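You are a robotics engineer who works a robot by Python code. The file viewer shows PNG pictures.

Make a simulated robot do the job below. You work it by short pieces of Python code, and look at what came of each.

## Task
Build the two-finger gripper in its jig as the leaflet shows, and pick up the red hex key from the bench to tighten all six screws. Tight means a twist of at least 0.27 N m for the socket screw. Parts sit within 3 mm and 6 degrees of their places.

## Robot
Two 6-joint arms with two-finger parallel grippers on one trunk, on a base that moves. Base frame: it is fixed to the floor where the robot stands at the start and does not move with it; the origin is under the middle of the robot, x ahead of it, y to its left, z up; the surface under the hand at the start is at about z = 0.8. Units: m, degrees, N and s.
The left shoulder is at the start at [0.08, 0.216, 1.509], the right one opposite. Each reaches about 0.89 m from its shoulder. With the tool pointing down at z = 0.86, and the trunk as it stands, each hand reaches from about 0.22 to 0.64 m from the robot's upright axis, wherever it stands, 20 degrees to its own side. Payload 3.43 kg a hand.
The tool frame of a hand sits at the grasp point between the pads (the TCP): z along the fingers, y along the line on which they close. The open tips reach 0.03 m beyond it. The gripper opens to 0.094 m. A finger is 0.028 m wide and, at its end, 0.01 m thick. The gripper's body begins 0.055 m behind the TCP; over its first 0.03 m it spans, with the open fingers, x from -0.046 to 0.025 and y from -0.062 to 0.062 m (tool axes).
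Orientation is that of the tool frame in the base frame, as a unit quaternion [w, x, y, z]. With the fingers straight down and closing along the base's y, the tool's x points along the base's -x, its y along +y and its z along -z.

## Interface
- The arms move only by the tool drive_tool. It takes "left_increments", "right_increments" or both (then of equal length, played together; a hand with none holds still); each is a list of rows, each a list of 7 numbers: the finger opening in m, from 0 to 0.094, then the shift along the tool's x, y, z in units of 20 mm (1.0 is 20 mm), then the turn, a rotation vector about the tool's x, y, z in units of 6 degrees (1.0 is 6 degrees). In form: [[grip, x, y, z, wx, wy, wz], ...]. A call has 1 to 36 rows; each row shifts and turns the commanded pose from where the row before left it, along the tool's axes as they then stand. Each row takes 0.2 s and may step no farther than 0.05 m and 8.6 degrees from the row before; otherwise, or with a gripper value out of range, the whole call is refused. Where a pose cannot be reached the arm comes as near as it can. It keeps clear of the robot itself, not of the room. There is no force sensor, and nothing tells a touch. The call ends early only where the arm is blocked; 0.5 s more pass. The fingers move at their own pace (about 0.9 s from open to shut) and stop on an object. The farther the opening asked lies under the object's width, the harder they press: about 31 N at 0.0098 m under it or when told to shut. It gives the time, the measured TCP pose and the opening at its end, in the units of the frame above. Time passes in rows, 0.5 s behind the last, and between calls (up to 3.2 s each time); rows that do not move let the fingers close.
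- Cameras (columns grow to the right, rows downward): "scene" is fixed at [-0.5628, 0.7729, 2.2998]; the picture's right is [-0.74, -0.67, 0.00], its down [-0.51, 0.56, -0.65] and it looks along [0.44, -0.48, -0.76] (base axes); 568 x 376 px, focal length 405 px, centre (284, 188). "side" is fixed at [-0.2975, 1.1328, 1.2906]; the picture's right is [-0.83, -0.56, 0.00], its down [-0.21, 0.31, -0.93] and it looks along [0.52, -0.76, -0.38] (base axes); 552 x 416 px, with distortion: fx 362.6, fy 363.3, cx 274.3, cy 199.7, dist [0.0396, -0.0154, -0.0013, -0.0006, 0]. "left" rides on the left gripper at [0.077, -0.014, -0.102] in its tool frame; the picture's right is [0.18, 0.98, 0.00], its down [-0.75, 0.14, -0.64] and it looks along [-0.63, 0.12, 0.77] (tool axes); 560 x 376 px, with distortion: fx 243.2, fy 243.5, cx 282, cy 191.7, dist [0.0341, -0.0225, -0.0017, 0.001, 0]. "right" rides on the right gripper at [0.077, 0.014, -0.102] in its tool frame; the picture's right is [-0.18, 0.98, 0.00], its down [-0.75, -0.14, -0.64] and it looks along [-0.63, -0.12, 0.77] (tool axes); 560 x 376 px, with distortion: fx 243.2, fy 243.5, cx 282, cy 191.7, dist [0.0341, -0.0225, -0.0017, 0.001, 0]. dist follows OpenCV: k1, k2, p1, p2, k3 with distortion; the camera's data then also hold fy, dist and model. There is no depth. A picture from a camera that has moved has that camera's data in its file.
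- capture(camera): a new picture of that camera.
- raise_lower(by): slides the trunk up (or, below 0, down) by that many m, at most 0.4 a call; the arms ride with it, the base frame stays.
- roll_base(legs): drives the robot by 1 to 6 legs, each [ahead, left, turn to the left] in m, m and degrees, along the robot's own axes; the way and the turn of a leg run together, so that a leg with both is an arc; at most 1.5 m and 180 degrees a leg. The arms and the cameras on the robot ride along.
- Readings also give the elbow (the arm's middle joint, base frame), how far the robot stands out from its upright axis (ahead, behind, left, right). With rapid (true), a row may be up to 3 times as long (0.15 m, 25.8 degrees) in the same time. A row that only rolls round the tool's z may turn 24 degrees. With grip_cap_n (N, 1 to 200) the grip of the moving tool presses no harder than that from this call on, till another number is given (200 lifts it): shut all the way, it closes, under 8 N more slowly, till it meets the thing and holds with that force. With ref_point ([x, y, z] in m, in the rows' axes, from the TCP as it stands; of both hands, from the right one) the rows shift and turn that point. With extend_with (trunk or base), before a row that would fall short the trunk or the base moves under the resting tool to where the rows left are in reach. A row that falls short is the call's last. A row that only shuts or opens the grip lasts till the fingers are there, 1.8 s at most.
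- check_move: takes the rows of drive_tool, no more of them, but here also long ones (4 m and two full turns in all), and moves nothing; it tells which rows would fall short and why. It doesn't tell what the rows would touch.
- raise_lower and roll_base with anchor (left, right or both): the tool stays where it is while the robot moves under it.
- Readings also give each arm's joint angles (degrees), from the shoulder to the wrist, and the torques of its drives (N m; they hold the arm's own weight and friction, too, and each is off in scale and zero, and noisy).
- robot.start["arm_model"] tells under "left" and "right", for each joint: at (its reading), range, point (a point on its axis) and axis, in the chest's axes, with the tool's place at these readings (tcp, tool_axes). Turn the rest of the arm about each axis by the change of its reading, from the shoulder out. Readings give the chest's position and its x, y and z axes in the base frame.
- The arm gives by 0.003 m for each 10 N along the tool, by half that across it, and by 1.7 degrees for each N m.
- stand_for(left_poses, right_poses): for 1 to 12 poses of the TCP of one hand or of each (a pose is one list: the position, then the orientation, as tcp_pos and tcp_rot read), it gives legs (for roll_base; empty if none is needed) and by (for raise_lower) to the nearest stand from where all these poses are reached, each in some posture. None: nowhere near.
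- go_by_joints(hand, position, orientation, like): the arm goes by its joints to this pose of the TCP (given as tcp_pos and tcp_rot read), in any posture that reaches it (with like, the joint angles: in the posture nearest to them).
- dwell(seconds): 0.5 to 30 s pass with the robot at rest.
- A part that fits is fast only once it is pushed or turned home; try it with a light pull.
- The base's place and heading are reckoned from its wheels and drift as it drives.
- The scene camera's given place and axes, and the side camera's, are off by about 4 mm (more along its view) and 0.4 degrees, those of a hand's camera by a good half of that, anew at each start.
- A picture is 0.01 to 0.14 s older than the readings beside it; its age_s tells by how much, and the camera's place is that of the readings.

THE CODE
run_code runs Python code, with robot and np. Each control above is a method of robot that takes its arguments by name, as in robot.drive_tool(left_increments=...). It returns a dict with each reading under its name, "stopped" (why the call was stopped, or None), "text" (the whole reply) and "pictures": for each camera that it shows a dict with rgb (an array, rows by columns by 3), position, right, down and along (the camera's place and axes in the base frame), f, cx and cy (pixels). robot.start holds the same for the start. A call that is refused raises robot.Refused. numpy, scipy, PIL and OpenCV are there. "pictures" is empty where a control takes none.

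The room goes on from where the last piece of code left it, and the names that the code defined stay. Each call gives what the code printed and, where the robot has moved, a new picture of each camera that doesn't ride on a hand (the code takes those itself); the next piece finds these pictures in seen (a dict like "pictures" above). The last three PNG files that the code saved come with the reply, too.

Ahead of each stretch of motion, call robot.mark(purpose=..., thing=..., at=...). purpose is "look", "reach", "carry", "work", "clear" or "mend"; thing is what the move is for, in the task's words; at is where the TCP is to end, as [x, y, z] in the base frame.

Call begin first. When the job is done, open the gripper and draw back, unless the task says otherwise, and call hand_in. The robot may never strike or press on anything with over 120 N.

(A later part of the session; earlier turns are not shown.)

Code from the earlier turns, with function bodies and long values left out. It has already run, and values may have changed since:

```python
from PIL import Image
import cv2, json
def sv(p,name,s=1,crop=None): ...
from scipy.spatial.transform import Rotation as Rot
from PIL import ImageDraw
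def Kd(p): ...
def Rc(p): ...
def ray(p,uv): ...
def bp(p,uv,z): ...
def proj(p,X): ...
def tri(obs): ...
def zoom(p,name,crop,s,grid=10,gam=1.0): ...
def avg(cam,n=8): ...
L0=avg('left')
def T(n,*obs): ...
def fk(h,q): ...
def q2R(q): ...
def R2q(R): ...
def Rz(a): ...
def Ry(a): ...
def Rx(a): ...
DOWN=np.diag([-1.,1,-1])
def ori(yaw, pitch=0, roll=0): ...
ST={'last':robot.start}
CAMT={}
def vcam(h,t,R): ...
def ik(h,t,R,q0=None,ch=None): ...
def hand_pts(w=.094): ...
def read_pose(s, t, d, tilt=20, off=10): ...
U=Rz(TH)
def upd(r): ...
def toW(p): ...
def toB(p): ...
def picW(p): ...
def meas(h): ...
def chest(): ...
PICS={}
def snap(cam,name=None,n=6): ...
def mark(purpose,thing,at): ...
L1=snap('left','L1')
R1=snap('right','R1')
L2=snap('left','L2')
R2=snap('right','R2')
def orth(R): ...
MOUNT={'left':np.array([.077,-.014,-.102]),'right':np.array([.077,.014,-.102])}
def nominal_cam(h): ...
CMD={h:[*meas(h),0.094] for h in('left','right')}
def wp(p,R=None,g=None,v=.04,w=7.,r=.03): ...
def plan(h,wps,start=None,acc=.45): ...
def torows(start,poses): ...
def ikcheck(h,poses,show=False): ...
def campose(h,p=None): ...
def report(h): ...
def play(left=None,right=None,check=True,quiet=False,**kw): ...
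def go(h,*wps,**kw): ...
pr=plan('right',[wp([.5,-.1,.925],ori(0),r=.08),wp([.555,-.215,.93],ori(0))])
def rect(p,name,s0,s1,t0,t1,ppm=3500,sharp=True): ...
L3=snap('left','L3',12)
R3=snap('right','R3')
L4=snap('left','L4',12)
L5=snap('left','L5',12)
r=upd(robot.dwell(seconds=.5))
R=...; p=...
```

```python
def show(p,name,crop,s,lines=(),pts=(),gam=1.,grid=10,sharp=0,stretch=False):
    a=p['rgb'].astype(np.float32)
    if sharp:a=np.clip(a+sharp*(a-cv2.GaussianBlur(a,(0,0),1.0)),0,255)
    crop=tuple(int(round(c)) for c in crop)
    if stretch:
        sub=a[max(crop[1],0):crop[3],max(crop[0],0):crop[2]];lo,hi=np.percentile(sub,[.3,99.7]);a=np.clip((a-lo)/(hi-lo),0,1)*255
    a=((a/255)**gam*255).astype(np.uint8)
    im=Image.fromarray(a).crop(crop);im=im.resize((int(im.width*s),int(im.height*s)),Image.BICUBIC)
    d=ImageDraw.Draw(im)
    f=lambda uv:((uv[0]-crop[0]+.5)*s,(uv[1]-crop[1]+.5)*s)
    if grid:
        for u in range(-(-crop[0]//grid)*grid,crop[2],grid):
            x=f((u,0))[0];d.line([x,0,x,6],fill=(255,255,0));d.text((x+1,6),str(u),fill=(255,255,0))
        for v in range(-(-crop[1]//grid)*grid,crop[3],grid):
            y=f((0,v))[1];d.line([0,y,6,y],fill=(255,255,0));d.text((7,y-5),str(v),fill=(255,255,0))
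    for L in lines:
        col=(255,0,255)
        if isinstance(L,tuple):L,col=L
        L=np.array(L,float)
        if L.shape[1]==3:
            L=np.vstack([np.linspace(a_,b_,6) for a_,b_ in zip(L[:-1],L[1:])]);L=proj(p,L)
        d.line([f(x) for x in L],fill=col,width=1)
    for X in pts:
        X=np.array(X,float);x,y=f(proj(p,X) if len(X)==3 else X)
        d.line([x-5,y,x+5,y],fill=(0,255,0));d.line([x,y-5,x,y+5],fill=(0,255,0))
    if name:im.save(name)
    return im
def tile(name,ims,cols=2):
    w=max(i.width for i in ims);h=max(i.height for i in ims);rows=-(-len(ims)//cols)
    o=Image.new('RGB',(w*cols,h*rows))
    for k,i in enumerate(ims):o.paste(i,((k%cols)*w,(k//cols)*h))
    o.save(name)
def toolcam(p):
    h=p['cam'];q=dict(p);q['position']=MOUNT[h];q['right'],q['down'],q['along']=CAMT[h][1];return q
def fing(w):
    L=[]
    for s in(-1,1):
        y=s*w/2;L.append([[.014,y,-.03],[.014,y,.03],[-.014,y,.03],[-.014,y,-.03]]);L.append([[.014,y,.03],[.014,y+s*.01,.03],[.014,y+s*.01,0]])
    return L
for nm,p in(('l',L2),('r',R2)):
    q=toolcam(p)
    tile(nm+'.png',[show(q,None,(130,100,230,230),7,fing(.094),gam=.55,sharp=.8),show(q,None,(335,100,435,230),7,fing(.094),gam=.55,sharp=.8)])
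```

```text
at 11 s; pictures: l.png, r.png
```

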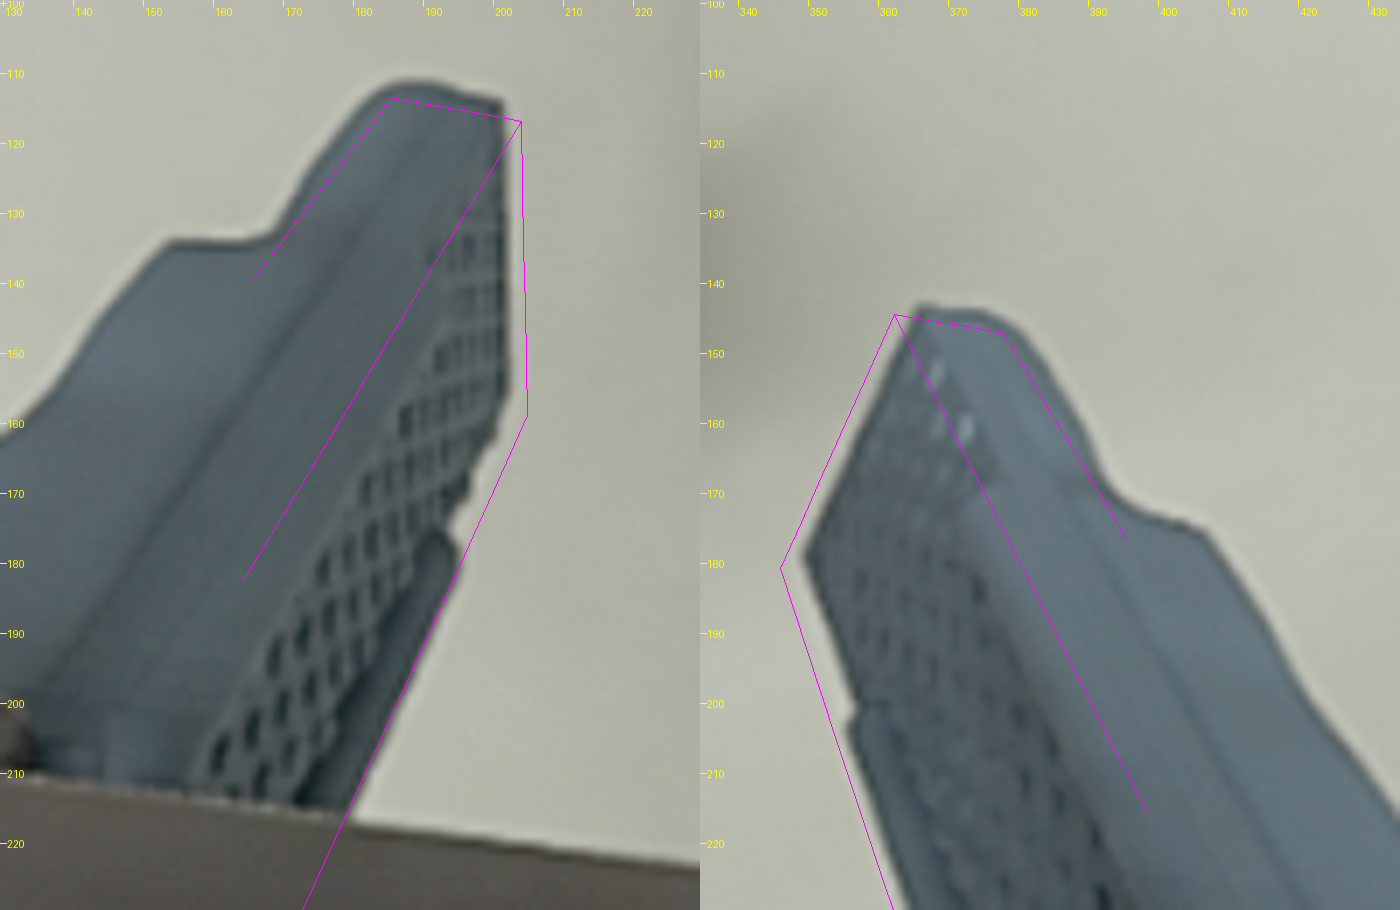

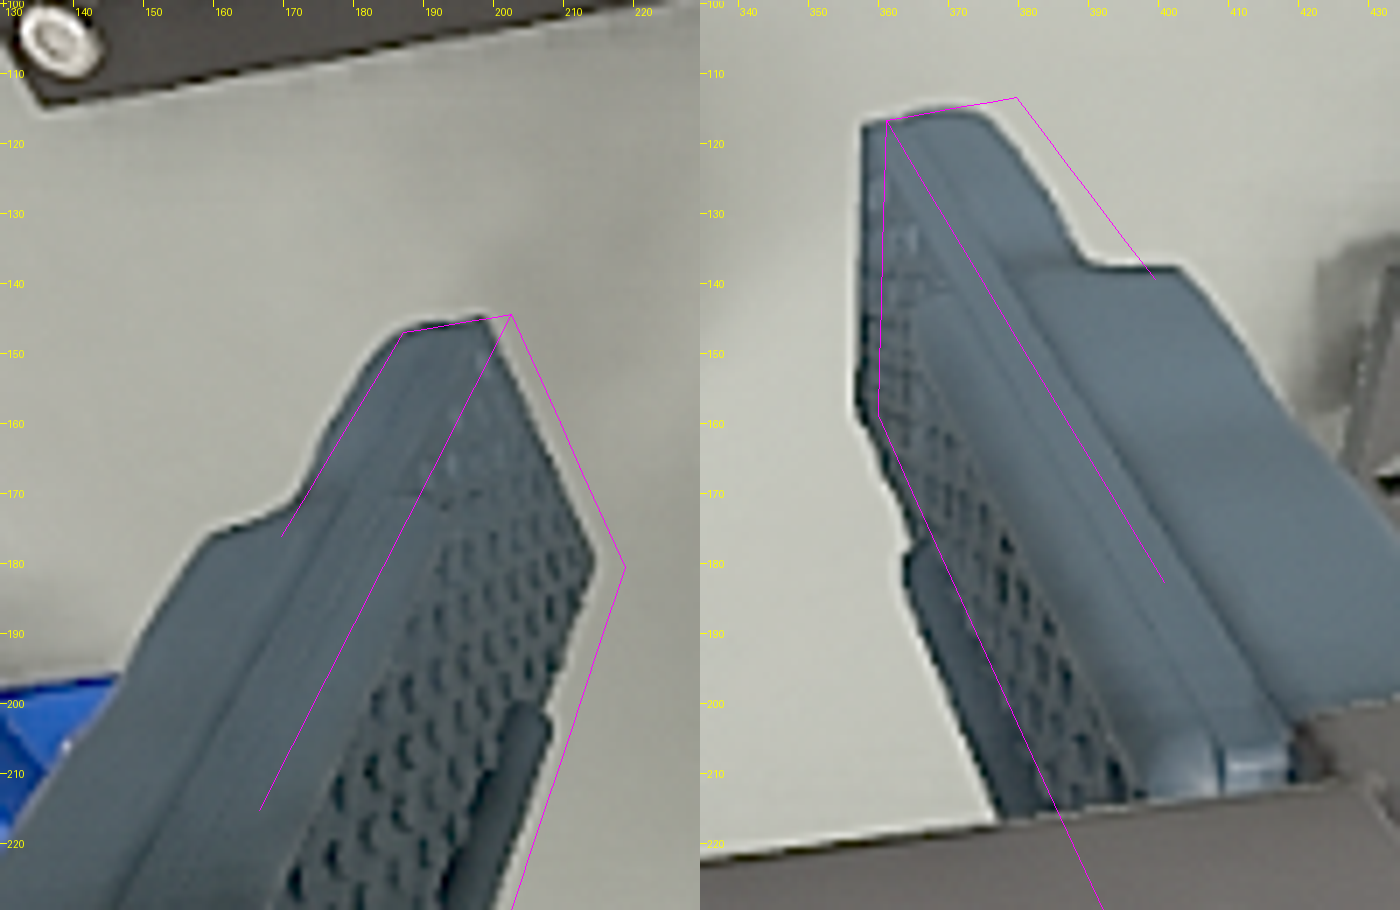

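```python
tile('a.png',[show(R3,None,(10,10,90,120),6,gam=.8),show(R3,None,(70,110,160,200),7,gam=1.2),show(R3,None,(235,160,325,240),7),show(R2,None,(0,175,140,255),5,grid=20)])
show(R3,'b.png',(175,10,395,145),6,gam=.8)
tile('c.png',[show(L0,None,(505,15,560,80),9,gam=.8),show(L0,None,(225,0,280,45),10,gam=.8),show(L0,None,(405,155,450,200),12,gam=.8),show(R1,None,(520,75,560,120),12,gam=.8)])
```

```text
at 11 s; pictures: a.png, b.png, c.png
```

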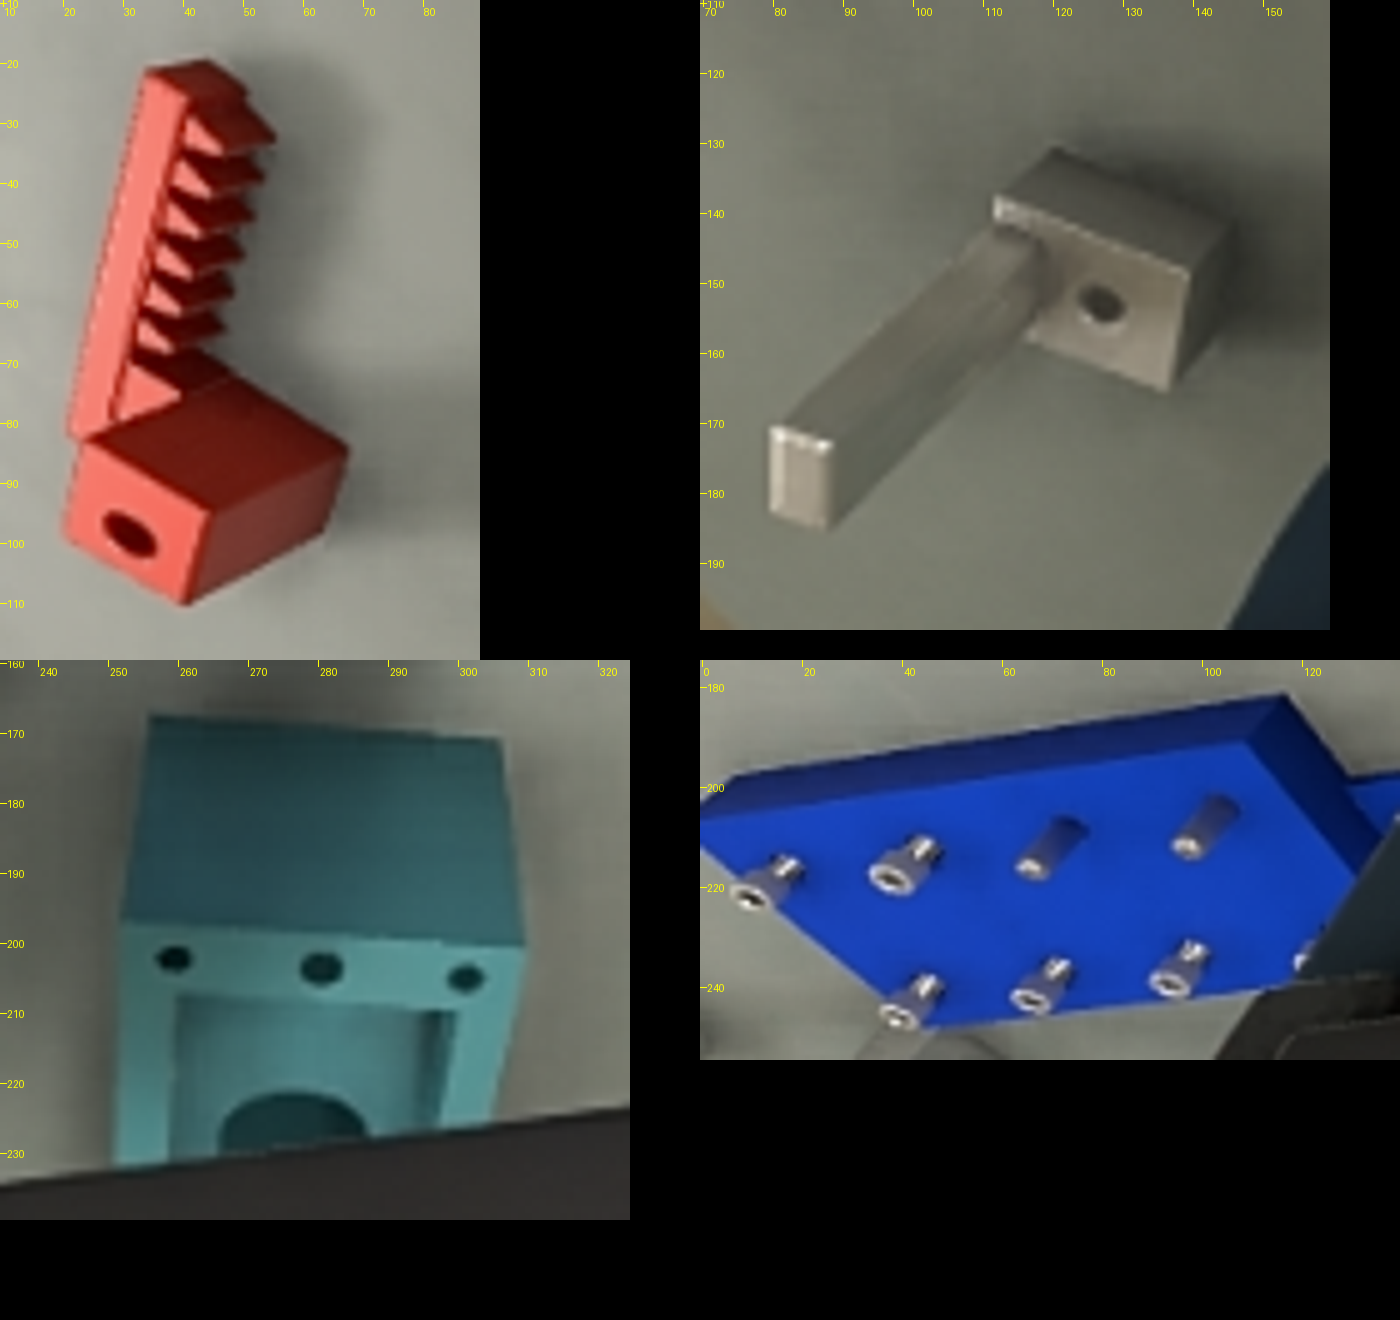

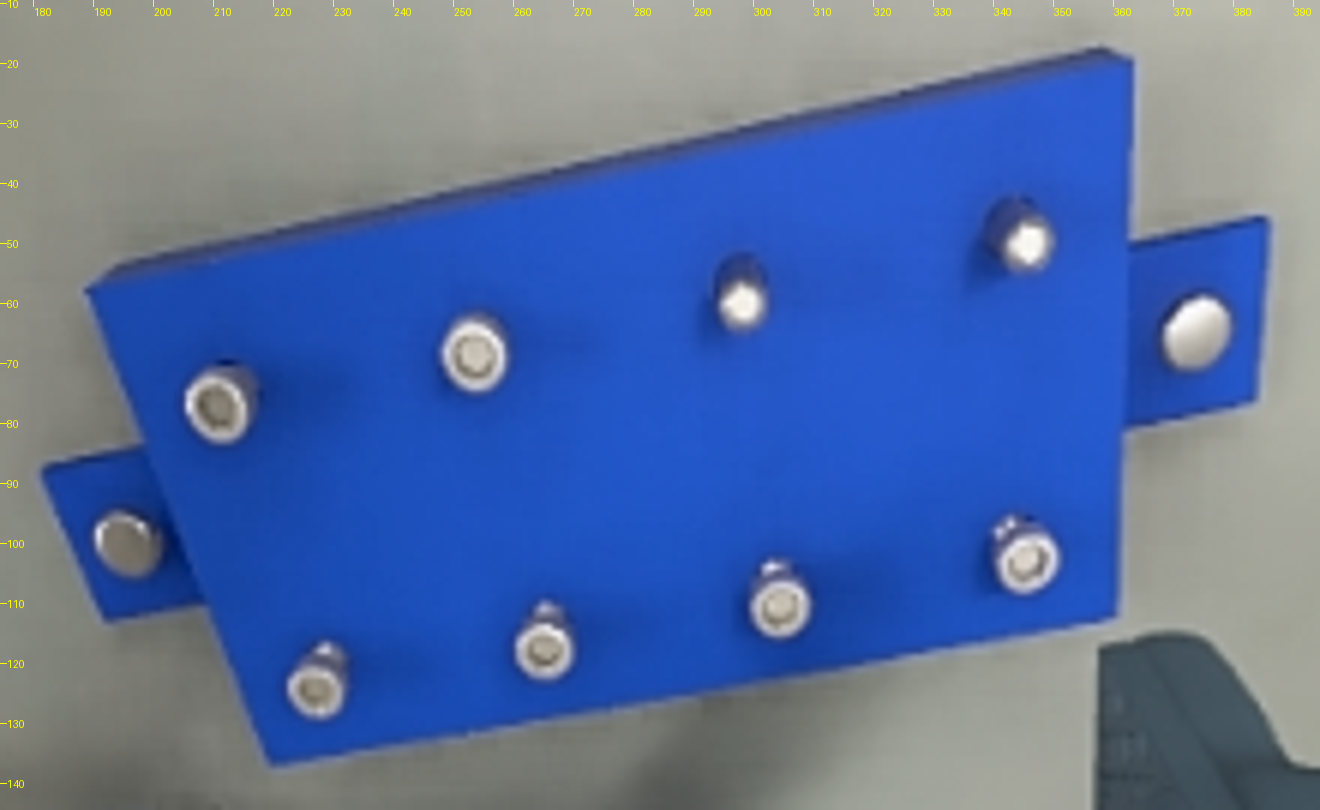

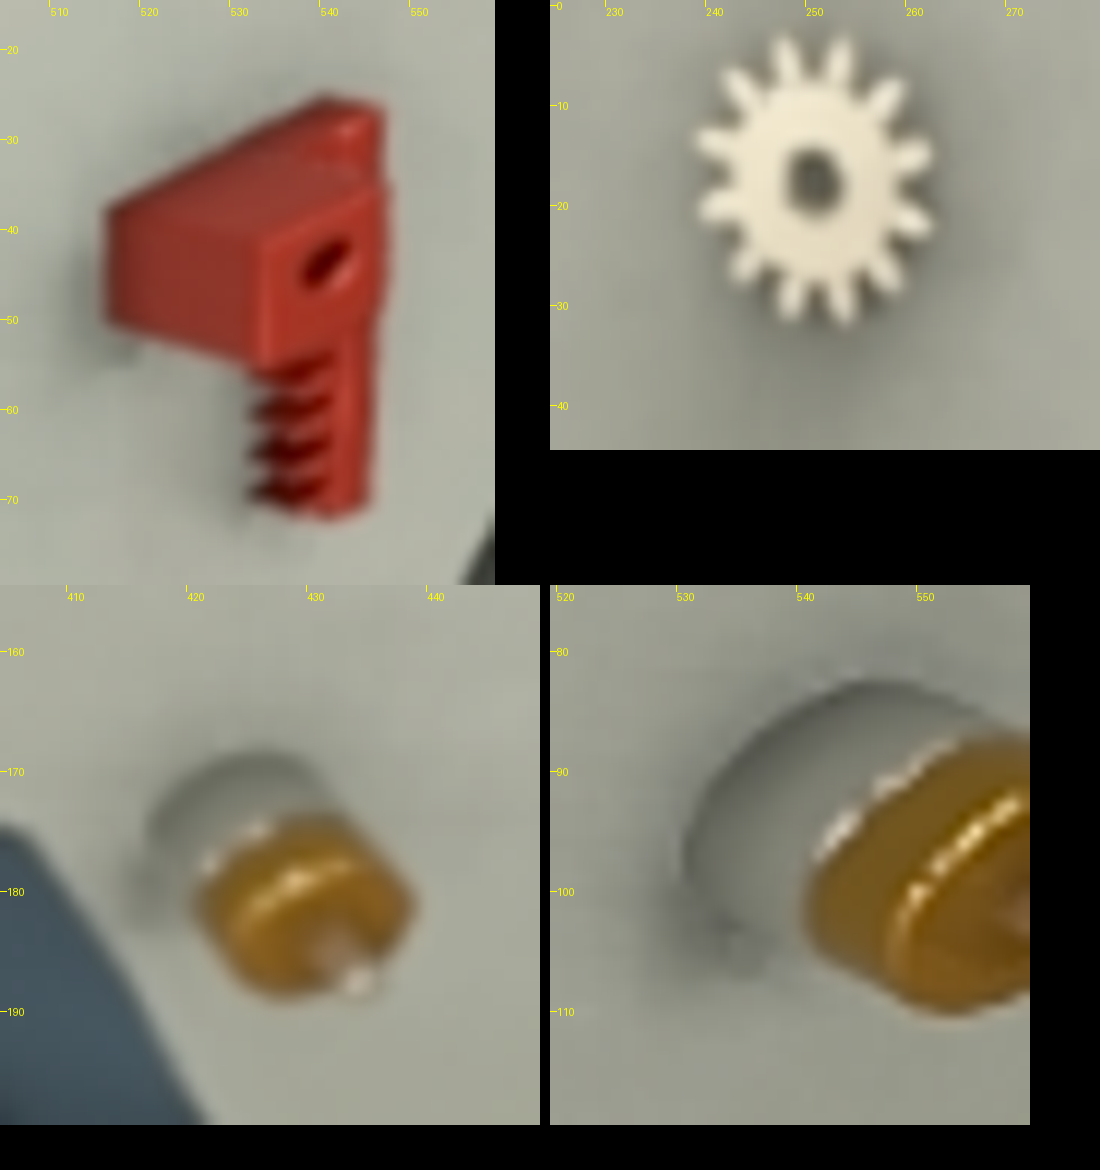

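```python
src=r'''
from scipy.ndimage import map_coordinates, gaussian_filter
P={};PRI={}
def par(n,v,s):
    P[n]=float(v);PRI[n]=(float(v),float(s))
AX=('x','y','z','a','b','c')   # mm, mm, mm, yaw, pitch(about y), roll(about x) in deg
def pose6(n,v,s):
    for k,a,b in zip(AX,v,s):par(n+'.'+k,a,b)
def g6(n): return np.array([P[n+'.'+k] for k in AX])
def eul(a,b,c):
    a,b,c=np.radians([a,b,c]);ca,sa,cb,sb,cc,sc=np.cos(a),np.sin(a),np.cos(b),np.sin(b),np.cos(c),np.sin(c)
    return np.array([[ca*cb,ca*sb*sc-sa*cc,ca*sb*cc+sa*sc],[sa*cb,sa*sb*sc+ca*cc,sa*sb*cc-ca*sc],[-sb,cb*sc,cb*cc]])
def T6(n):
    v=g6(n);return v[:3],eul(*v[3:])
def mul(A,B): return A[0]+A[1]@B[0],A[1]@B[1]
def inv(A): return -A[1].T@A[0],A[1].T
def to6(A): return np.r_[A[0],Rot.from_matrix(A[1]).as_euler('ZYX',degrees=True)]
SH={};INST={};DN=(np.zeros(3),DOWN)
def inst(n,shape,v,s,parent=None):
    # parent: None (bench), 'left'/'right' (in hand; frame = tool turned upright), or another instance
    INST[n]=dict(shape=shape,parent=parent);pose6(n,v,s)
def tcpT(pn,h=None):
    p=PICS[pn]
    if h is None or h==p['cam']:
        t,R=p['T0'];d,Q=T6(pn);A=(t+d,Q@R)
        return mul(T6('odo'),A) if p.get('odo') else A
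    return tcpT(p['mate']) if p.get('mate') else p['other']
def camT(pn):
    p=PICS[pn];h=p['cam']
    if h not in MOUNT:
        d,Q=T6('m'+h);return p['position']*1e3+d,Q@Rc(p).T
    d,Q=T6('m'+h);return mul(tcpT(pn),(MOUNT[h]*1e3+d,Q@CAMN[h].T))
def instT(n,pn=None):
    pa=INST[n]['parent'];A=T6(n)
    if pa is None:return A
    if pa in MOUNT:return mul(mul(tcpT(pn,pa),DN),A)
    return mul(instT(pa,pn),A)
def deps(n,pn):
    D=[n+'.'+k for k in AX];pa=INST[n]['parent']
    if pa in INST:D+=deps(pa,pn)
    elif pa in MOUNT and PICS[pn]['cam']!=pa and PICS[pn].get('mate'):D+=[PICS[pn]['mate']+'.'+k for k in AX]
    return D
def cam(pn):
    p=dict(PICS[pn]);t,R=camT(pn);p['position']=t/1e3;p['right'],p['down'],p['along']=orth(R).T;return p
def pj(p,c):
    x=c[:,0]/c[:,2];y=c[:,1]/c[:,2];k=p.get('dist',np.zeros(5));r=x*x+y*y;m=1+k[0]*r+k[1]*r*r
    xd=x*m+2*k[2]*x*y+k[3]*(r+2*x*x);yd=y*m+k[2]*(r+2*y*y)+2*k[3]*x*y
    return np.c_[xd*p['f']+p['cx'],yd*p.get('fy',p['f'])+p['cy']]
class Rec(dict):
    def __init__(s):s.used=set()
    def __getitem__(s,k):s.used.add(k);return P[k]
def geom(prims,c):
    A=[];B=[];C=[];O=[]
    def L(a,b):A.append(a);B.append(b)
    for q in prims:
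        k=q[0]
        if k in('box','occ'):
            x0,x1,y0,y1,z0,z1=q[1:7];O.append(('b',np.array([min(x0,x1),min(y0,y1),min(z0,z1)]),np.array([max(x0,x1),max(y0,y1),max(z0,z1)])))
            if k=='box':
                m=q[7] if len(q)>7 else 'tbv';pts=[(x0,y0),(x1,y0),(x1,y1),(x0,y1)]
                for i in range(4):
                    a,b=pts[i],pts[(i+1)%4]
                    if 't' in m:L((*a,z1),(*b,z1))
                    if 'b' in m:L((*a,z0),(*b,z0))
                    if 'v' in m:L((*a,z0),(*a,z1))
        elif k=='line':
            for a,b in zip(q[1:-1],q[2:]):L(a,b)
        elif k=='rect':
            x0,x1,y0,y1,z=q[1:];pts=[(x0,y0,z),(x1,y0,z),(x1,y1,z),(x0,y1,z)]
            for i in range(4):L(pts[i],pts[(i+1)%4])
        elif k=='circ':C.append(q[1:5])
        elif k=='cyl':
            cx,cy,z0,z1,r=q[1:6];m=q[6] if len(q)>6 else 'tbv';O.append(('c',cx,cy,z0,z1,r))
            if 't' in m:C.append((cx,cy,z1,r))
            if 'b' in m:C.append((cx,cy,z0,r))
            if 'v' in m:
                d=np.hypot(c[0]-cx,c[1]-cy);a0=np.arctan2(c[1]-cy,c[0]-cx);da=np.arccos(min(r/max(d,1e-6),1))
                for a in(a0+da,a0-da):
                    x,y=cx+r*np.cos(a),cy+r*np.sin(a);L((x,y,z0),(x,y,z1))
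    return np.array(A,float).reshape(-1,3),np.array(B,float).reshape(-1,3),np.array(C,float).reshape(-1,4),O
def pts_of(G,idx,f):
    A,B,C,_=G;n=len(A);X=np.zeros((len(idx),3));m=idx<n
    X[m]=A[idx[m]]+(B-A)[idx[m]]*f[m,None]
    c=C[idx[~m]-n];a=f[~m]*2*np.pi
    X[~m]=np.c_[c[:,0]+c[:,3]*np.cos(a),c[:,1]+c[:,3]*np.sin(a),c[:,2]]
    return X
def local(n,pn,PP=None):
    M=mul(inv(camT(pn)),instT(n,pn));c=inv(M)[0]
    return M,geom(SH[INST[n]['shape']](P if PP is None else PP),c),c
def hidden(c,X,O,e=.25):
    D=X-c;H=np.zeros(len(X),bool);D=np.where(np.abs(D)<1e-9,1e-9,D)
    for o in O:
        if o[0]=='b':
            t0=(o[1]+e-c)/D;t1=(o[2]-e-c)/D;lo=np.minimum(t0,t1).max(1);hi=np.maximum(t0,t1).min(1)
        else:
            _,cx,cy,z0,z1,r=o;q=c[:2]-[cx,cy];a=(D[:,:2]**2).sum(1);b=D[:,:2]@q;dd=b*b-a*(q@q-(r-e)**2);s=np.sqrt(np.maximum(dd,0))
            ta=(z0+e-c[2])/D[:,2];tb=(z1-e-c[2])/D[:,2]
            lo=np.maximum((-b-s)/a,np.minimum(ta,tb));hi=np.where(dd>0,np.minimum((-b+s)/a,np.maximum(ta,tb)),-1)
        H|=(lo<hi)&(lo<1)&(hi>0)
    return H
def handocc(w,m=.9):
    O=[]
    for s in(-1,1):
        for th,z0,z1,hx in((10.5,0,30,14),(18,-60,6,15)):
            ys=sorted([s*(w/2-m),s*(w/2+th+m)]);O.append(('b',np.array([-hx-m,ys[0],z0]),np.array([hx+m,ys[1],z1+m])))
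    return O
def sample(pn,names=None,step=2.):
    p=PICS[pn];S={};LO={n:local(n,pn) for n in p['see']};H,W=p['rgb'].shape[:2]
    for n in (p['see'] if names is None else names):
        M,G,c=LO[n];A,B,C,_=G;idx=[];f=[]
        for i in range(len(A)):
            q=np.array([A[i],B[i]])@M[1].T+M[0]
            if q[:,2].min()<15:continue
            l=min(np.linalg.norm(np.diff(pj(p,q),axis=0)),800);k=int((l-2)/step)
            if k>0:idx+=[i]*k;f+=list((1+(np.arange(k)+.5)/k*(l-2))/l)
        for i in range(len(C)):
            z=(M[1]@C[i,:3]+M[0])[2]
            if z<15:continue
            k=max(10,int(2*np.pi*C[i,3]*p['f']/z/step));idx+=[len(A)+i]*k;f+=list(np.arange(k)/k)
        idx=np.array(idx,int);f=np.array(f)
        if not len(idx):continue
        X=pts_of(G,idx,f);Xc=X@M[1].T+M[0];uv=pj(p,Xc);t=pj(p,pts_of(G,idx,f+1e-4)@M[1].T+M[0])-uv;t/=np.linalg.norm(t,axis=1,keepdims=True)+1e-15
        ok=(uv[:,0]>2)&(uv[:,0]<W-3)&(uv[:,1]>2)&(uv[:,1]<H-3)&(np.hypot(Xc[:,0],Xc[:,1])<1.6*Xc[:,2])
        for m_ in LO:
            Mi=inv(LO[m_][0]);ok&=~hidden(LO[m_][2],Xc@Mi[1].T+Mi[0],LO[m_][1][3])
        if p['cam'] in MOUNT:
            u=uv[:,0] if p['cam']=='left' else 564-uv[:,0]
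            ok&=uv[:,1]<np.where(u>75,206+.088*(u-120),235)
            if not INST[n]['shape'].startswith('tips'):
                Mi=mul(inv(tcpT(pn)),camT(pn));ok&=~hidden(Mi[0],Xc@Mi[1].T+Mi[0],handocc(p['grip']*1e3),0)
        for h in MOUNT:
            if h!=p['cam'] and p.get('ogrip') is not None and p['cam'] in MOUNT:
                Mi=mul(inv(tcpT(pn,h)),camT(pn))
                if not(INST[n]['shape'].startswith('tips') and INST[n]['parent']==h):
                    ok&=~hidden(Mi[0],Xc@Mi[1].T+Mi[0],handocc(p['ogrip']*1e3)+[('b',np.array([-46.,-64,-140]),np.array([27.,64,-53]))],0)
        for r in p.get('mask',[]):ok&=~((uv[:,0]>r[0])&(uv[:,0]<r[2])&(uv[:,1]>r[1])&(uv[:,1]<r[3]))
        S[n]=dict(idx=idx[ok],f=f[ok],uv=uv[ok],t=t[ok])
    return S
def assoc(pn,rng,names=None,gmin=3.):
    p=PICS[pn];S=sample(pn)
    if 'F' not in p:p['F']=gaussian_filter(p['rgb'].astype(np.float32)**.5*16,(.45,.45,0))
    if not S:return {}
    UV=np.vstack([s['uv'] for s in S.values()]);TT=np.vstack([s['t'] for s in S.values()]);out={}
    for n,s in S.items():
        if (names is not None and n not in names) or not len(s['idx']):continue
        uv,t=s['uv'],s['t'];nn=np.c_[-t[:,1],t[:,0]]
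        d=UV[None]-uv[:,None];dn=np.abs((d*nn[:,None]).sum(2));dt=np.abs((d*t[:,None]).sum(2))
        near=((dn<2.3)&(dn>.5)&(dt<1.3)&(np.abs(t@TT.T)>.85)).any(1)
        o=np.arange(-rng-.75,rng+.76,.25);prof=0
        for k in(-.8,0,.8):
            q=uv[:,None]+o[None,:,None]*nn[:,None]+k*t[:,None]
            prof=prof+np.stack([map_coordinates(p['F'][...,c],[q[...,1],q[...,0]],order=1,mode='nearest') for c in range(3)],-1)/3
        g=np.linalg.norm(prof[:,4:]-prof[:,:-4],axis=2)/np.sqrt(3);oo=o[2:-2]
        pk=(g[:,1:-1]>=g[:,:-2])&(g[:,1:-1]>=g[:,2:]);sc=np.where(pk,g[:,1:-1]*np.exp(-.5*(oo[1:-1]/(rng*.7))**2),0)
        j=sc.argmax(1)+1;i=np.arange(len(j));a,b,c=g[i,j-1],g[i,j],g[i,j+1]
        off=oo[j]+.25*np.clip(.5*(a-c)/np.minimum(a-2*b+c,-1e-6),-1,1)
        ok=(sc.max(1)>0)&(b>gmin)&~near
        if ok.sum():out[n]=dict(idx=s['idx'][ok],f=s['f'][ok],e=(uv+off[:,None]*nn)[ok],n=nn[ok],w=np.minimum(1,b[ok]/14))
    return out
OBS={};PTO={}
def resid(n,pn,o,PP=None):
    M,G,c=local(n,pn,PP)
    if 'X' in o:return (pj(PICS[pn],np.array(o['X'](P if PP is None else PP),float).reshape(-1,3)@M[1].T+M[0])-o['uv']).ravel()
    return ((pj(PICS[pn],pts_of(G,o['idx'],o['f'])@M[1].T+M[0])-o['e'])*o['n']).sum(1)
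EXTRA=[]
def solve(pics,free,rngs=(3,2,1.5,1.2),names=None,sig=.6,verbose=True,its=2,edges=True):
    isfree=lambda k:PRI[k][1]>0 and any(k==f or k.startswith(f+'.') for f in free)
    keys=[k for k in P if isfree(k)];ix={k:i for i,k in enumerate(keys)}
    for rng in rngs:
        if edges and rng:
            for pn in pics:OBS[pn]=assoc(pn,rng,names)
        for it in range(its):
            Hh=np.diag([1/PRI[k][1]**2 for k in keys]);b=np.array([(P[k]-PRI[k][0])/PRI[k][1]**2 for k in keys]);st={}
            for pn in pics:
                bl=(list(OBS.get(pn,{}).items()) if edges else [])+[(n,o) for n,o in PTO.get(pn,[]) if names is None or n in names]
                for n,o in bl:
                    rec=Rec();r=resid(n,pn,o,rec);h=PICS[pn]['cam']
                    D=set(deps(n,pn))|rec.used|{a+'.'+k for k in AX for a in [pn,'m'+h]+(['odo'] if PICS[pn].get('odo') else [])}
                    D=[k for k in D if k in ix]
                    st[pn,n+('*' if 'X' in o else '')]=(len(r),round(float(np.median(np.abs(r))*1.48),2))
                    if not D:continue
                    J=np.zeros((len(r),len(D)))
                    for j,k in enumerate(D):
                        v=P[k];P[k]=v+.01;J[:,j]=(resid(n,pn,o)-r)/.01;P[k]=v
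                    if 'X' in o:w=np.ones(len(r))/o.get('s',.5)**2/(1+(r/8)**2)
                    else:
                        cnt=np.bincount(o['idx'])[o['idx']]
                        w=o['w']/(1+(r/max(.35,(rng or 1.2)*.3))**2)/(sig**2*(1+cnt/12))*2
                    I=[ix[k] for k in D];Hh[np.ix_(I,I)]+=J.T@(J*w[:,None]);b[I]+=J.T@(w*r)
            for fn,D in EXTRA:
                D=[k for k in D if k in ix]
                if not D:continue
                r=np.atleast_1d(fn());J=np.zeros((len(r),len(D)))
                for j,k in enumerate(D):
                    v=P[k];P[k]=v+.01;J[:,j]=(fn()-r)/.01;P[k]=v
                I=[ix[k] for k in D];Hh[np.ix_(I,I)]+=J.T@J;b[I]+=J.T@r
            dx=np.linalg.solve(Hh,-b)
            for k,d in zip(keys,dx):P[k]+=d
    sd=np.sqrt(np.diag(np.linalg.inv(Hh)));SD.update(zip(keys,sd))
    if verbose:
        print({a+':'+b_:v for (a,b_),v in st.items()});pr(*free)
SD={}
def pr(*ns):
    for n in ns:print(n,' '.join('%s=%.2f(%.2f)'%(k.split('.')[-1],P[k],SD.get(k,0)) for k in P if (k==n or k.startswith(n+'.')) and PRI[k][1]>0))
def view(pn,crop=None,s=None,name=None,around=None,gam=.8,pad=12,size=690,lines=(),pts=(),dots=True,**kw):
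    p=cam(pn);S=sample(pn,step=1.6) if p['see'] else {}
    if crop is None:
        uv=np.vstack([S[n]['uv'] for n in ([around] if isinstance(around,str) else around or S) if n in S]);crop=(*(uv.min(0)-pad),*(uv.max(0)+pad))
    crop=tuple(int(round(c)) for c in crop)
    if s is None:s=min(size/(crop[2]-crop[0]),size/(crop[3]-crop[1]),14)
    im=show(p,None,crop,s,gam=gam,grid=10 if s>4 else 20,lines=lines,pts=pts,**kw);d=ImageDraw.Draw(im)
    if dots:
      for n,q in S.items():
        col=(255,255,0) if 'rack' in n else (255,0,255)
        for u,v in q['uv']:
            x,y=(u-crop[0]+.5)*s,(v-crop[1]+.5)*s;d.ellipse([x-1,y-1,x+1,y+1],fill=col)
    if name:im.save(name)
    return im
def reg(pn,see,cmd=None,sp=.7,sr=.12):
    p=PICS[pn];h=p['cam'];p['see']=list(see);t,R=p['tcp'];Rcam=orth(Rc(p).T@CAMN[h]);tc=np.array(p['position'])-Rcam@MOUNT[h]
    if cmd is None:t0=.7*t+.3*tc
    else:t0=.5*t+.15*tc+.35*cmd[0]
    p['T0']=(t0*1e3,Rot.from_matrix([R,Rcam,Rcam]).mean().as_matrix());pose6(pn,[0]*6,[sp]*3+[sr]*3)
def bpw(pn,uv,z): return bp(cam(pn),uv,z/1e3)*1e3
'''
exec(src)
# nominal camera rotation: mean over the pictures so far, mirrored
Ms=[orth(Rc(p)@p['tcp'][1]) for p in(L1,L2,L3,L4,L5)]+[orth(CAMT['left'][1])]
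Sg=np.diag([1,-1,1.]);Sc=np.diag([-1.,1,1])
Ms+=[Sc@orth(Rc(p)@p['tcp'][1])@Sg for p in(R1,R2,R3)]+[Sc@orth(CAMT['right'][1])@Sg]
for M in Ms:print(M.ravel())
Mn=Rot.from_matrix(Ms).mean().as_matrix();print(Mn)
```

```text
[ 0.1813  0.9834 -0.0023 -0.7542  0.1375 -0.6421 -0.6311  0.1182  0.7666]
[ 0.1808  0.9835 -0.0043 -0.7552  0.136  -0.6412 -0.63    0.1192  0.7674]
[ 0.1849  0.9828 -0.0004 -0.7532  0.1415 -0.6423 -0.6312  0.1191  0.7664]
[ 0.1846  0.9828 -0.0007 -0.754   0.1412 -0.6415 -0.6304  0.119   0.7671]
[ 0.1816  0.9834  0.0016 -0.7549  0.1404 -0.6406 -0.6302  0.1151  0.7679]
[ 0.1838  0.983   0.0017 -0.7538  0.1421 -0.6415 -0.6309  0.1166  0.7671]
[ 0.186   0.9825 -0.0016 -0.7526  0.1414 -0.6431 -0.6316  0.1208  0.7658]
[ 0.1861  0.9825 -0.0011 -0.7514  0.1416 -0.6445 -0.633   0.1208  0.7646]
[ 0.1836  0.983   0.     -0.7527  0.1406 -0.6431 -0.6322  0.1181  0.7658]
[ 0.1839  0.9829 -0.0014 -0.7541  0.1402 -0.6416 -0.6304  0.119   0.7671]
[[ 0.1837  0.983  -0.0009]
 [-0.7536  0.1403 -0.6422]
 [-0.6311  0.1186  0.7666]]
at 11 s; pictures: none, as the robot has not moved
```

```python
al=np.array([-.6311,.118,.7667]);al/=np.linalg.norm(al);rt=np.array([.118,.6311,0]);rt/=np.linalg.norm(rt)
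CAMN={'left':np.array([rt,np.cross(al,rt),al])};CAMN['right']=Sc@CAMN['left']@Sg;print(CAMN)
for h in MOUNT:CAMT[h]=(MOUNT[h],CAMN[h]);pose6('m'+h,[0]*6,[2.5,2.5,2.5,.3,.3,.3])
pose6('odo',[0]*6,[10,10,.3,1,.03,.03])
for n,h in(('L0','left'),('R0','right')):
    PICS[n].update(cam=h,tcp=(toW(robot.start[h+'_tcp_pos']),U.T@q2R(robot.start[h+'_tcp_rot'])),grip=.094,odo=True)
for n in('L0','R0','L1','R1','L2','R2','R3','L3','L4','L5'):reg(n,[])
# finger tips, in the upright tool frame (x ahead, z up)
par('tip.hx',14,.3);par('tip.z',30,.5);par('tip.w',47,.15)
for h in MOUNT:
    inst('tips'+h,'tips',[0]*6,[0]*6,parent=h)
SH['tips']=lambda P:[('line',(-P['tip.hx'],s*P['tip.w'],-P['tip.z']),(P['tip.hx'],s*P['tip.w'],-P['tip.z'])) for s in(-1,1)]
TX=lambda P:[(a*P['tip.hx'],s*P['tip.w'],-P['tip.z']) for s in(-1,1) for a in(-1,1)]
PTO['L2']=[('tipsleft',dict(X=TX,uv=np.array([(201.3,113.8),(202.3,155.8),(365.6,142.8),(349.2,178.7)]),s=.5))]
PTO['R2']=[('tipsright',dict(X=TX,uv=np.array([(198.6,144.4),(214.8,179.2),(357.5,117.2),(356.6,158.2)]),s=.5))]
solve(['L2','R2'],['mleft','mright','tip'],rngs=(0,),its=3)
for pn,uvs,z in[('R2',[(137.5,105),(335,68.5)],806),('R1',[(186.5,66.5),(317.5,40)],806),('R0',[(500,72),(498.5,132.5)],806),('L0',[(247,80),(138.5,93.5),(259,139)],806),
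 ('R3',[(189,57.7),(363,19.5),(360.5,112),(219.5,137.3)],812),('R3',[(210.7,77.3),(253.5,68.6),(298,59.7),(345.7,50),(227.2,124.3),(265,117.5),(304.2,110.4),(345.3,102.9)],824),
 ('R3',[(255.7,167.2),(305.8,170.8)],800),('R3',[(251.5,196.8),(309.7,200.3),(259.3,202),(280.3,203.4),(301,204.7),(259.6,207.1),(299.5,209.6)],845),
 ('L1',[(62,23),(29,34.5),(107,49.5)],815),('R1',[(452.5,14.3),(404.5,45),(493,28)],815),('L1',[(31,72.5),(126.5,90),(133,129),(46,114)],815),('R1',[(385.5,90.5),(493,72),(477.5,119)],815)]:
    print(pn,bpw(pn,uvs,z).round(1).tolist())
def TT(*obs):
    X,e=tri([(cam(n),uv) for n,uv in obs]);print((X*1e3).round(1),np.array(e).tolist());return X*1e3
TT(('R2',(137.5,105)),('R1',(186.5,66.5)));TT(('R2',(335,68.5)),('R1',(317.5,40)))
TT(('L1',(62,23)),('R1',(452.5,14.3)),('R2',(550.5,32.5)))
TT(('R3',(345.7,50)),('R2',(97.2,211.8)));TT(('R3',(253.5,68.6)),('R2',(38,218.2)));TT(('R3',(304.2,110.4)),('R2',(93.5,239.2)));TT(('R3',(363,19.5)),('R2',(108.5,190.6)))
```

```text
{'left': array([[ 0.1838,  0.983 ,  0.    ],
       [-0.7536,  0.1409, -0.642 ],
       [-0.6311,  0.118 ,  0.7667]]), 'right': array([[-0.1838,  0.983 ,  0.    ],
       [-0.7536, -0.1409, -0.642 ],
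       [-0.6311, -0.118 ,  0.7667]])}
{'L2:tipsleft*': (8, 0.33), 'R2:tipsright*': (8, 0.1)}
mleft x=-3.49(0.71) y=0.18(0.79) z=3.55(0.80) a=-0.03(0.18) b=-0.09(0.28) c=0.04(0.26)
mright x=-0.62(0.73) y=1.84(0.81) z=0.12(0.82) a=-0.20(0.19) b=-0.04(0.28) c=0.05(0.26)
tip hx=13.51(0.12) z=29.85(0.48) w=47.09(0.14)
R2 [[435.9, -74.8, 806.0], [435.5, 79.5, 806.0]]
R1 [[435.4, -74.9, 806.0], [434.9, 79.5, 806.0]]
R0 [[346.4, -75.3, 806.0], [435.2, -74.9, 806.0]]
L0 [[345.5, 76.5, 806.0], [345.0, -76.9, 806.0], [433.3, 76.4, 806.0]]
R3 [[507.8, -279.6, 812.0], [507.3, -144.5, 812.0], [576.8, -144.2, 812.0], [577.9, -279.5, 812.0]]
R3 [[521.9, -264.1, 824.0], [521.8, -229.3, 824.0], [521.8, -194.7, 824.0], [522.0, -159.3, 824.0], [561.5, -263.9, 824.0], [561.3, -229.3, 824.0], [561.1, -194.7, 824.0], [561.1, -159.9, 824.0]]
R3 [[626.1, -256.2, 800.0], [641.2, -200.8, 800.0]]
R3 [[631.2, -258.0, 845.0], [646.3, -200.7, 845.0], [639.5, -252.0, 845.0], [645.2, -231.0, 845.0], [650.9, -210.2, 845.0], [646.6, -253.4, 845.0], [657.6, -212.7, 845.0]]
L1 [[435.3, 218.8, 815.0], [454.7, 174.6, 815.0], [454.4, 264.1, 815.0]]
R1 [[434.7, 215.4, 815.0], [454.6, 171.3, 815.0], [454.1, 260.7, 815.0]]
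L1 [[501.3, 159.3, 815.0], [500.3, 277.7, 815.0], [558.2, 275.4, 815.0], [558.8, 156.8, 815.0]]
R1 [[500.1, 156.1, 815.0], [500.4, 276.3, 815.0], [558.4, 277.5, 815.0]]
[435.6 -74.7 806.3] [[-0.3, -0.3], [0.2, 0.2]]
[434.2  78.9 810.6] [[0.2, -0.2], [-0.1, 0.1]]
[435.6 216.7 812. ] [[-0.0, -0.4], [-0.4, 0.5], [0.5, 0.1]]
[ 521.8 -159.5  825.1] [[0.1, 0.2], [-0.1, -0.1]]
[ 522.3 -229.5  822.3] [[0.1, 0.2], [-0.1, -0.1]]
[ 562.  -194.6  822.4] [[0.1, 0.2], [-0.1, -0.1]]
[ 507.2 -144.7  812.7] [[0.0, 0.1], [-0.0, -0.0]]
at 11 s; pictures: none, as the robot has not moved
```

```python
def dims(n,**k):
    for a,(v,s) in k.items():par(n+'.'+a,v,s)
dims('J',hx=(52,1),hy=(84,1),t=(5,1.5),ix=(29.6,.7),iy=(60.6,.7),w=(8,1),h=(10,2),e=(35,1.5),bx=(44.3,.7),by=(77,.7),br=(3.8,.5),bh=(1,1))
def s_jig(P):
    g=lambda k:P['J.'+k];t=g('t');L=[('box',-g('hx'),g('hx'),-g('hy'),g('hy'),-t,0)]
    ix,iy,w,h,e=g('ix'),g('iy'),g('w'),g('h'),g('e')
    for s in(-1,1):
        L.append(('occ',-ix-w,ix+w,s*iy,s*(iy+w),0,h))
        pts=[(-ix,e),(-ix,iy),(ix,iy),(ix,e),(ix+w,e),(ix+w,iy+w),(-ix-w,iy+w),(-ix-w,e),(-ix,e)]
        for z in(0,h):L.append(('line',*[(x,s*y,z) for x,y in pts]))
        for x,y in pts[:-1]:L.append(('line',(x,s*y,0),(x,s*y,h)))
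        for a in(-1,1):
            L.append(('occ',a*ix,a*(ix+w),s*e,s*(iy+1),0,h));L.append(('circ',a*g('bx'),s*g('by'),g('bh'),g('br')))
    return L
SH['jig']=s_jig;inst('jig','jig',[390.5,2,805,0,0,0],[5,5,2,2,0,0])
dims('Y',hx=(35,1),hy=(67.5,1),h=(12,2),sx=(20,.5),sy=(35,.3),sr=(3.6,.4),sz=(23,2),pz=(24,2),prr=(2.5,.4))
def s_tray(P):
    g=lambda k:P['Y.'+k];return [('box',-g('hx'),g('hx'),-g('hy'),g('hy'),0,g('h'))]
SH['tray']=s_tray;inst('tray','tray',[542.3,-212,800,0,0,0],[5,5,.5,2,0,0])
dims('S',r=(3.6,.4),hh=(4,.7),sr=(2,.2),L=(12,3));dims('D',r=(2.5,.3),L=(20,3),ch=(.8,.5))
SH['screw']=lambda P:[('cyl',0,0,-P['S.hh'],0,P['S.r'],'t'),('cyl',0,0,-P['S.hh']-P['S.L'],-P['S.hh'],P['S.sr'],'')]
SH['pin']=lambda P:[('cyl',0,0,-P['D.L'],-P['D.ch'],P['D.r'],'tv')]
SC={}
for i,y in enumerate((52.3,17.4,-17.4,-52.3)):
    inst('sf%d'%i,'screw',[19.4,y,22.5,0,0,0],[1,1,1.5,0,0,0],'tray')
    inst('sn%d'%i,'pin' if i<2 else 'screw',[-20.3,y,24.5 if i<2 else 22.5,0,0,0],[1,1,1.5,0,0,0],'tray')
dims('H',hx=(29,.7),hy=(60,.5),h=(45,4),px=(21,1),py=(46,2),pd=(12,3),wr=(12,2),sx=(21,.5),sy=(53.6,.5),sr=(2.3,.4),dr=(2.8,.4))
def s_house(P):
    g=lambda k:P['H.'+k];hx,hy,h,px,py,pd=[g(k) for k in('hx','hy','h','px','py','pd')]
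    L=[('rect',-hx,hx,-hy,hy,0),('rect',-hx,hx,-hy,hy,h),('rect',-px,px,-py,py,h),('rect',-px,px,-py,py,h-pd),('occ',-hx,hx,-hy,hy,0,h-pd),('circ',0,0,h-pd,g('wr'))]
    for s in(-1,1):
        L+=[('occ',s*px,s*hx,-hy,hy,0,h),('occ',-hx,hx,s*py,s*hy,0,h),('circ',0,s*g('sy'),h,g('dr'))]
        for a in(-1,1):L+=[('line',(a*hx,s*hy,0),(a*hx,s*hy,h)),('circ',a*g('sx'),s*g('sy'),h,g('sr'))]
    return L
SH['house']=s_house;inst('house0','house',[638.7+58,-229.3-15.3,800,-104.8,0,0],[5,5,.5,3,0,0])
dims('B',hx=(20,1),hy=(45,1.5),t=(2,1),r=(3.7,.5))
SH['brown']=lambda P:[('box',-P['B.hx'],P['B.hx'],-P['B.hy'],P['B.hy'],-P['B.t'],0,'t'),('circ',0,0,0,P['B.r'])]
inst('brown0','brown',[435.6,216.7,812.5,0,0,0],[5,5,3,2,0,0])
dims('C',hx=(29,.7),hy=(60,.7),t=(3,1),sx=(9,1),sy=(46,1.5),r=(2.6,.5),dr=(2.8,.5))
def s_cover(P):
    g=lambda k:P['C.'+k];hx,hy,t,sx,sy=[g(k) for k in('hx','hy','t','sx','sy')]
    L=[('rect',-hx,hx,-hy,hy,0),('rect',-hx,hx,-hy,hy,-t),('rect',-sx,sx,-sy,sy,0),('rect',-sx,sx,-sy,sy,-t)]
    for s in(-1,1):
        L+=[('occ',s*sx,s*hx,-hy,hy,-t,0),('occ',-hx,hx,s*sy,s*hy,-t,0),('circ',0,s*P['H.sy'],0,g('dr'))]
        for a in(-1,1):L+=[('circ',a*P['H.sx'],s*P['H.sy'],0,g('r'))]
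    return L
SH['cover']=s_cover;inst('cover0','cover',[530.5,216.7,813.5,0,0,0],[5,5,3,2,0,0])
SS=['sf%d'%i for i in range(4)]+['sn%d'%i for i in range(4)]
for n,see in dict(L0=['jig','brown0','cover0'],R0=['jig'],L1=['brown0','cover0'],R1=['jig','brown0','cover0','tray']+SS,L2=['brown0','cover0'],R2=['jig','brown0','cover0','tray']+SS,R3=['tray','house0']+SS).items():PICS[n]['see']=see
ALL=['L0','R0','L1','R1','L2','R2','R3']
solve(ALL,['odo','jig','tray','house0','brown0','cover0']+ALL,rngs=(5,3),names=['jig','tray','house0','brown0','cover0'],verbose=False)
solve(ALL,['odo','jig','tray','house0','brown0','cover0','mleft','mright','tip','J','Y','H','B','C','S','D']+SS+ALL,rngs=(3,2,1.5))
tile('a.png',[view('R2',around='jig'),view('R3',around='house0'),view('R1',around=['brown0','cover0']),view('L0',around='jig')])
```

```text
{'L0:jig': (191, 0.4), 'L0:brown0': (87, 0.56), 'L0:cover0': (62, 0.38), 'R0:jig': (301, 0.22), 'L1:brown0': (103, 0.36), 'L1:cover0': (158, 0.37), 'R1:jig': (297, 0.23), 'R1:brown0': (88, 0.22), 'R1:cover0': (148, 0.35), 'R1:tray': (152, 0.21), 'R1:sf1': (9, 0.34), 'R1:sf2': (10, 0.17), 'R1:sf3': (8, 0.08), 'R1:sn0': (14, 0.24), 'R1:sn1': (14, 0.21), 'R1:sn2': (10, 0.09), 'R1:sn3': (9, 0.14), 'L2:brown0': (36, 1.62), 'L2:cover0': (254, 0.48), 'L2:tipsleft*': (8, 0.34), 'R2:jig': (563, 0.27), 'R2:brown0': (106, 0.63), 'R2:cover0': (354, 0.32), 'R2:tray': (148, 0.22), 'R2:sn0': (20, 0.37), 'R2:sn1': (20, 0.44), 'R2:sn2': (12, 0.37), 'R2:sn3': (12, 0.36), 'R2:tipsright*': (8, 0.1), 'R3:tray': (326, 0.23), 'R3:house0': (158, 0.21), 'R3:sf0': (15, 0.17), 'R3:sf1': (14, 0.14), 'R3:sf2': (14, 0.14), 'R3:sf3': (14, 0.1), 'R3:sn0': (11, 1.06), 'R3:sn1': (12, 0.69), 'R3:sn2': (16, 0.17), 'R3:sn3': (16, 0.13)}
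odo x=2.90(1.00) y=2.07(1.40) z=0.05(0.29) a=0.10(0.14) b=0.00(0.03) c=-0.00(0.03)
jig x=391.74(0.51) y=2.33(0.48) z=806.15(0.66) a=0.25(0.10)
tray x=541.76(0.66) y=-211.30(0.61) z=799.83(0.44) a=0.16(0.12)
house0 x=691.86(0.95) y=-244.02(0.76) z=799.95(0.49) a=-105.53(0.35)
brown0 x=435.86(0.58) y=216.96(0.42) z=811.22(0.74) a=0.32(0.15)
cover0 x=530.53(0.67) y=217.44(0.41) z=814.72(0.75) a=0.20(0.11)
mleft x=-3.65(0.44) y=0.11(0.37) z=3.13(0.61) a=-0.18(0.10) b=-0.00(0.15) c=0.11(0.11)
mright x=-0.37(0.40) y=2.07(0.32) z=0.15(0.55) a=-0.16(0.09) b=-0.14(0.12) c=0.12(0.09)
tip hx=13.52(0.12) z=29.73(0.44) w=47.11(0.13)
J hx=51.49(0.15) hy=84.25(0.18) t=7.09(0.30) ix=29.68(0.11) iy=60.66(0.14) w=7.42(0.07) h=13.35(0.14) e=35.23(0.12) bx=43.92(0.15) by=76.84(0.18) br=3.86(0.07) bh=1.38(0.22)
Y hx=34.82(0.12) hy=67.21(0.19) h=14.59(0.23) sx=20.00(0.50) sy=35.00(0.30) sr=3.60(0.40) sz=23.00(2.00) pz=24.00(2.00) prr=2.50(0.40)
H hx=28.80(0.16) hy=60.10(0.27) h=51.20(0.39) px=20.76(0.25) py=47.05(0.34) pd=11.92(2.52) wr=12.00(2.00) sx=20.97(0.11) sy=53.63(0.13) sr=2.20(0.15) dr=2.91(0.19)
B hx=20.43(0.07) hy=45.56(0.11) t=2.00(1.00) r=3.14(0.09)
C hx=29.04(0.10) hy=59.80(0.14) t=4.13(0.13) sx=8.84(0.08) sy=46.34(0.14) r=2.40(0.08) dr=1.98(0.18)
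S r=4.08(0.05) hh=4.00(0.70) sr=2.00(0.20) L=12.00(3.00)
D r=2.65(0.07) L=19.99(3.00) ch=0.23(0.46)
sf0 x=20.38(0.53) y=52.38(0.34) z=23.47(1.24)
sf1 x=19.97(0.32) y=17.27(0.23) z=24.34(0.61)
sf2 x=20.06(0.32) y=-17.69(0.27) z=24.04(0.64)
sf3 x=20.11(0.36) y=-52.77(0.37) z=23.73(0.71)
sn0 x=-20.17(0.20) y=52.25(0.24) z=27.23(0.54)
sn1 x=-19.69(0.20) y=17.25(0.21) z=26.92(0.55)
sn2 x=-19.86(0.19) y=-17.59(0.23) z=24.29(0.36)
sn3 x=-19.78(0.21) y=-52.68(0.30) z=23.92(0.40)
L0 x=0.06(0.62) y=0.18(0.64) z=0.63(0.52) a=0.03(0.10) b=0.04(0.11) c=-0.06(0.10)
R0 x=-0.05(0.62) y=-0.17(0.64) z=-0.38(0.63) a=-0.02(0.10) b=0.04(0.10) c=-0.05(0.10)
L1 x=-0.30(0.57) y=0.26(0.55) z=-0.22(0.60) a=0.08(0.09) b=0.08(0.10) c=0.06(0.09)
R1 x=0.13(0.45) y=-0.09(0.47) z=-0.40(0.40) a=0.03(0.07) b=-0.04(0.09) c=-0.01(0.08)
L2 x=0.63(0.55) y=-0.39(0.56) z=0.09(0.58) a=-0.01(0.10) b=-0.09(0.11) c=-0.03(0.10)
R2 x=-0.18(0.40) y=-0.27(0.40) z=0.38(0.38) a=0.04(0.07) b=-0.02(0.09) c=0.01(0.08)
R3 x=-0.21(0.53) y=0.43(0.55) z=0.18(0.51) a=-0.04(0.09) b=0.01(0.11) c=0.04(0.11)
at 11 s; pictures: a.png
```

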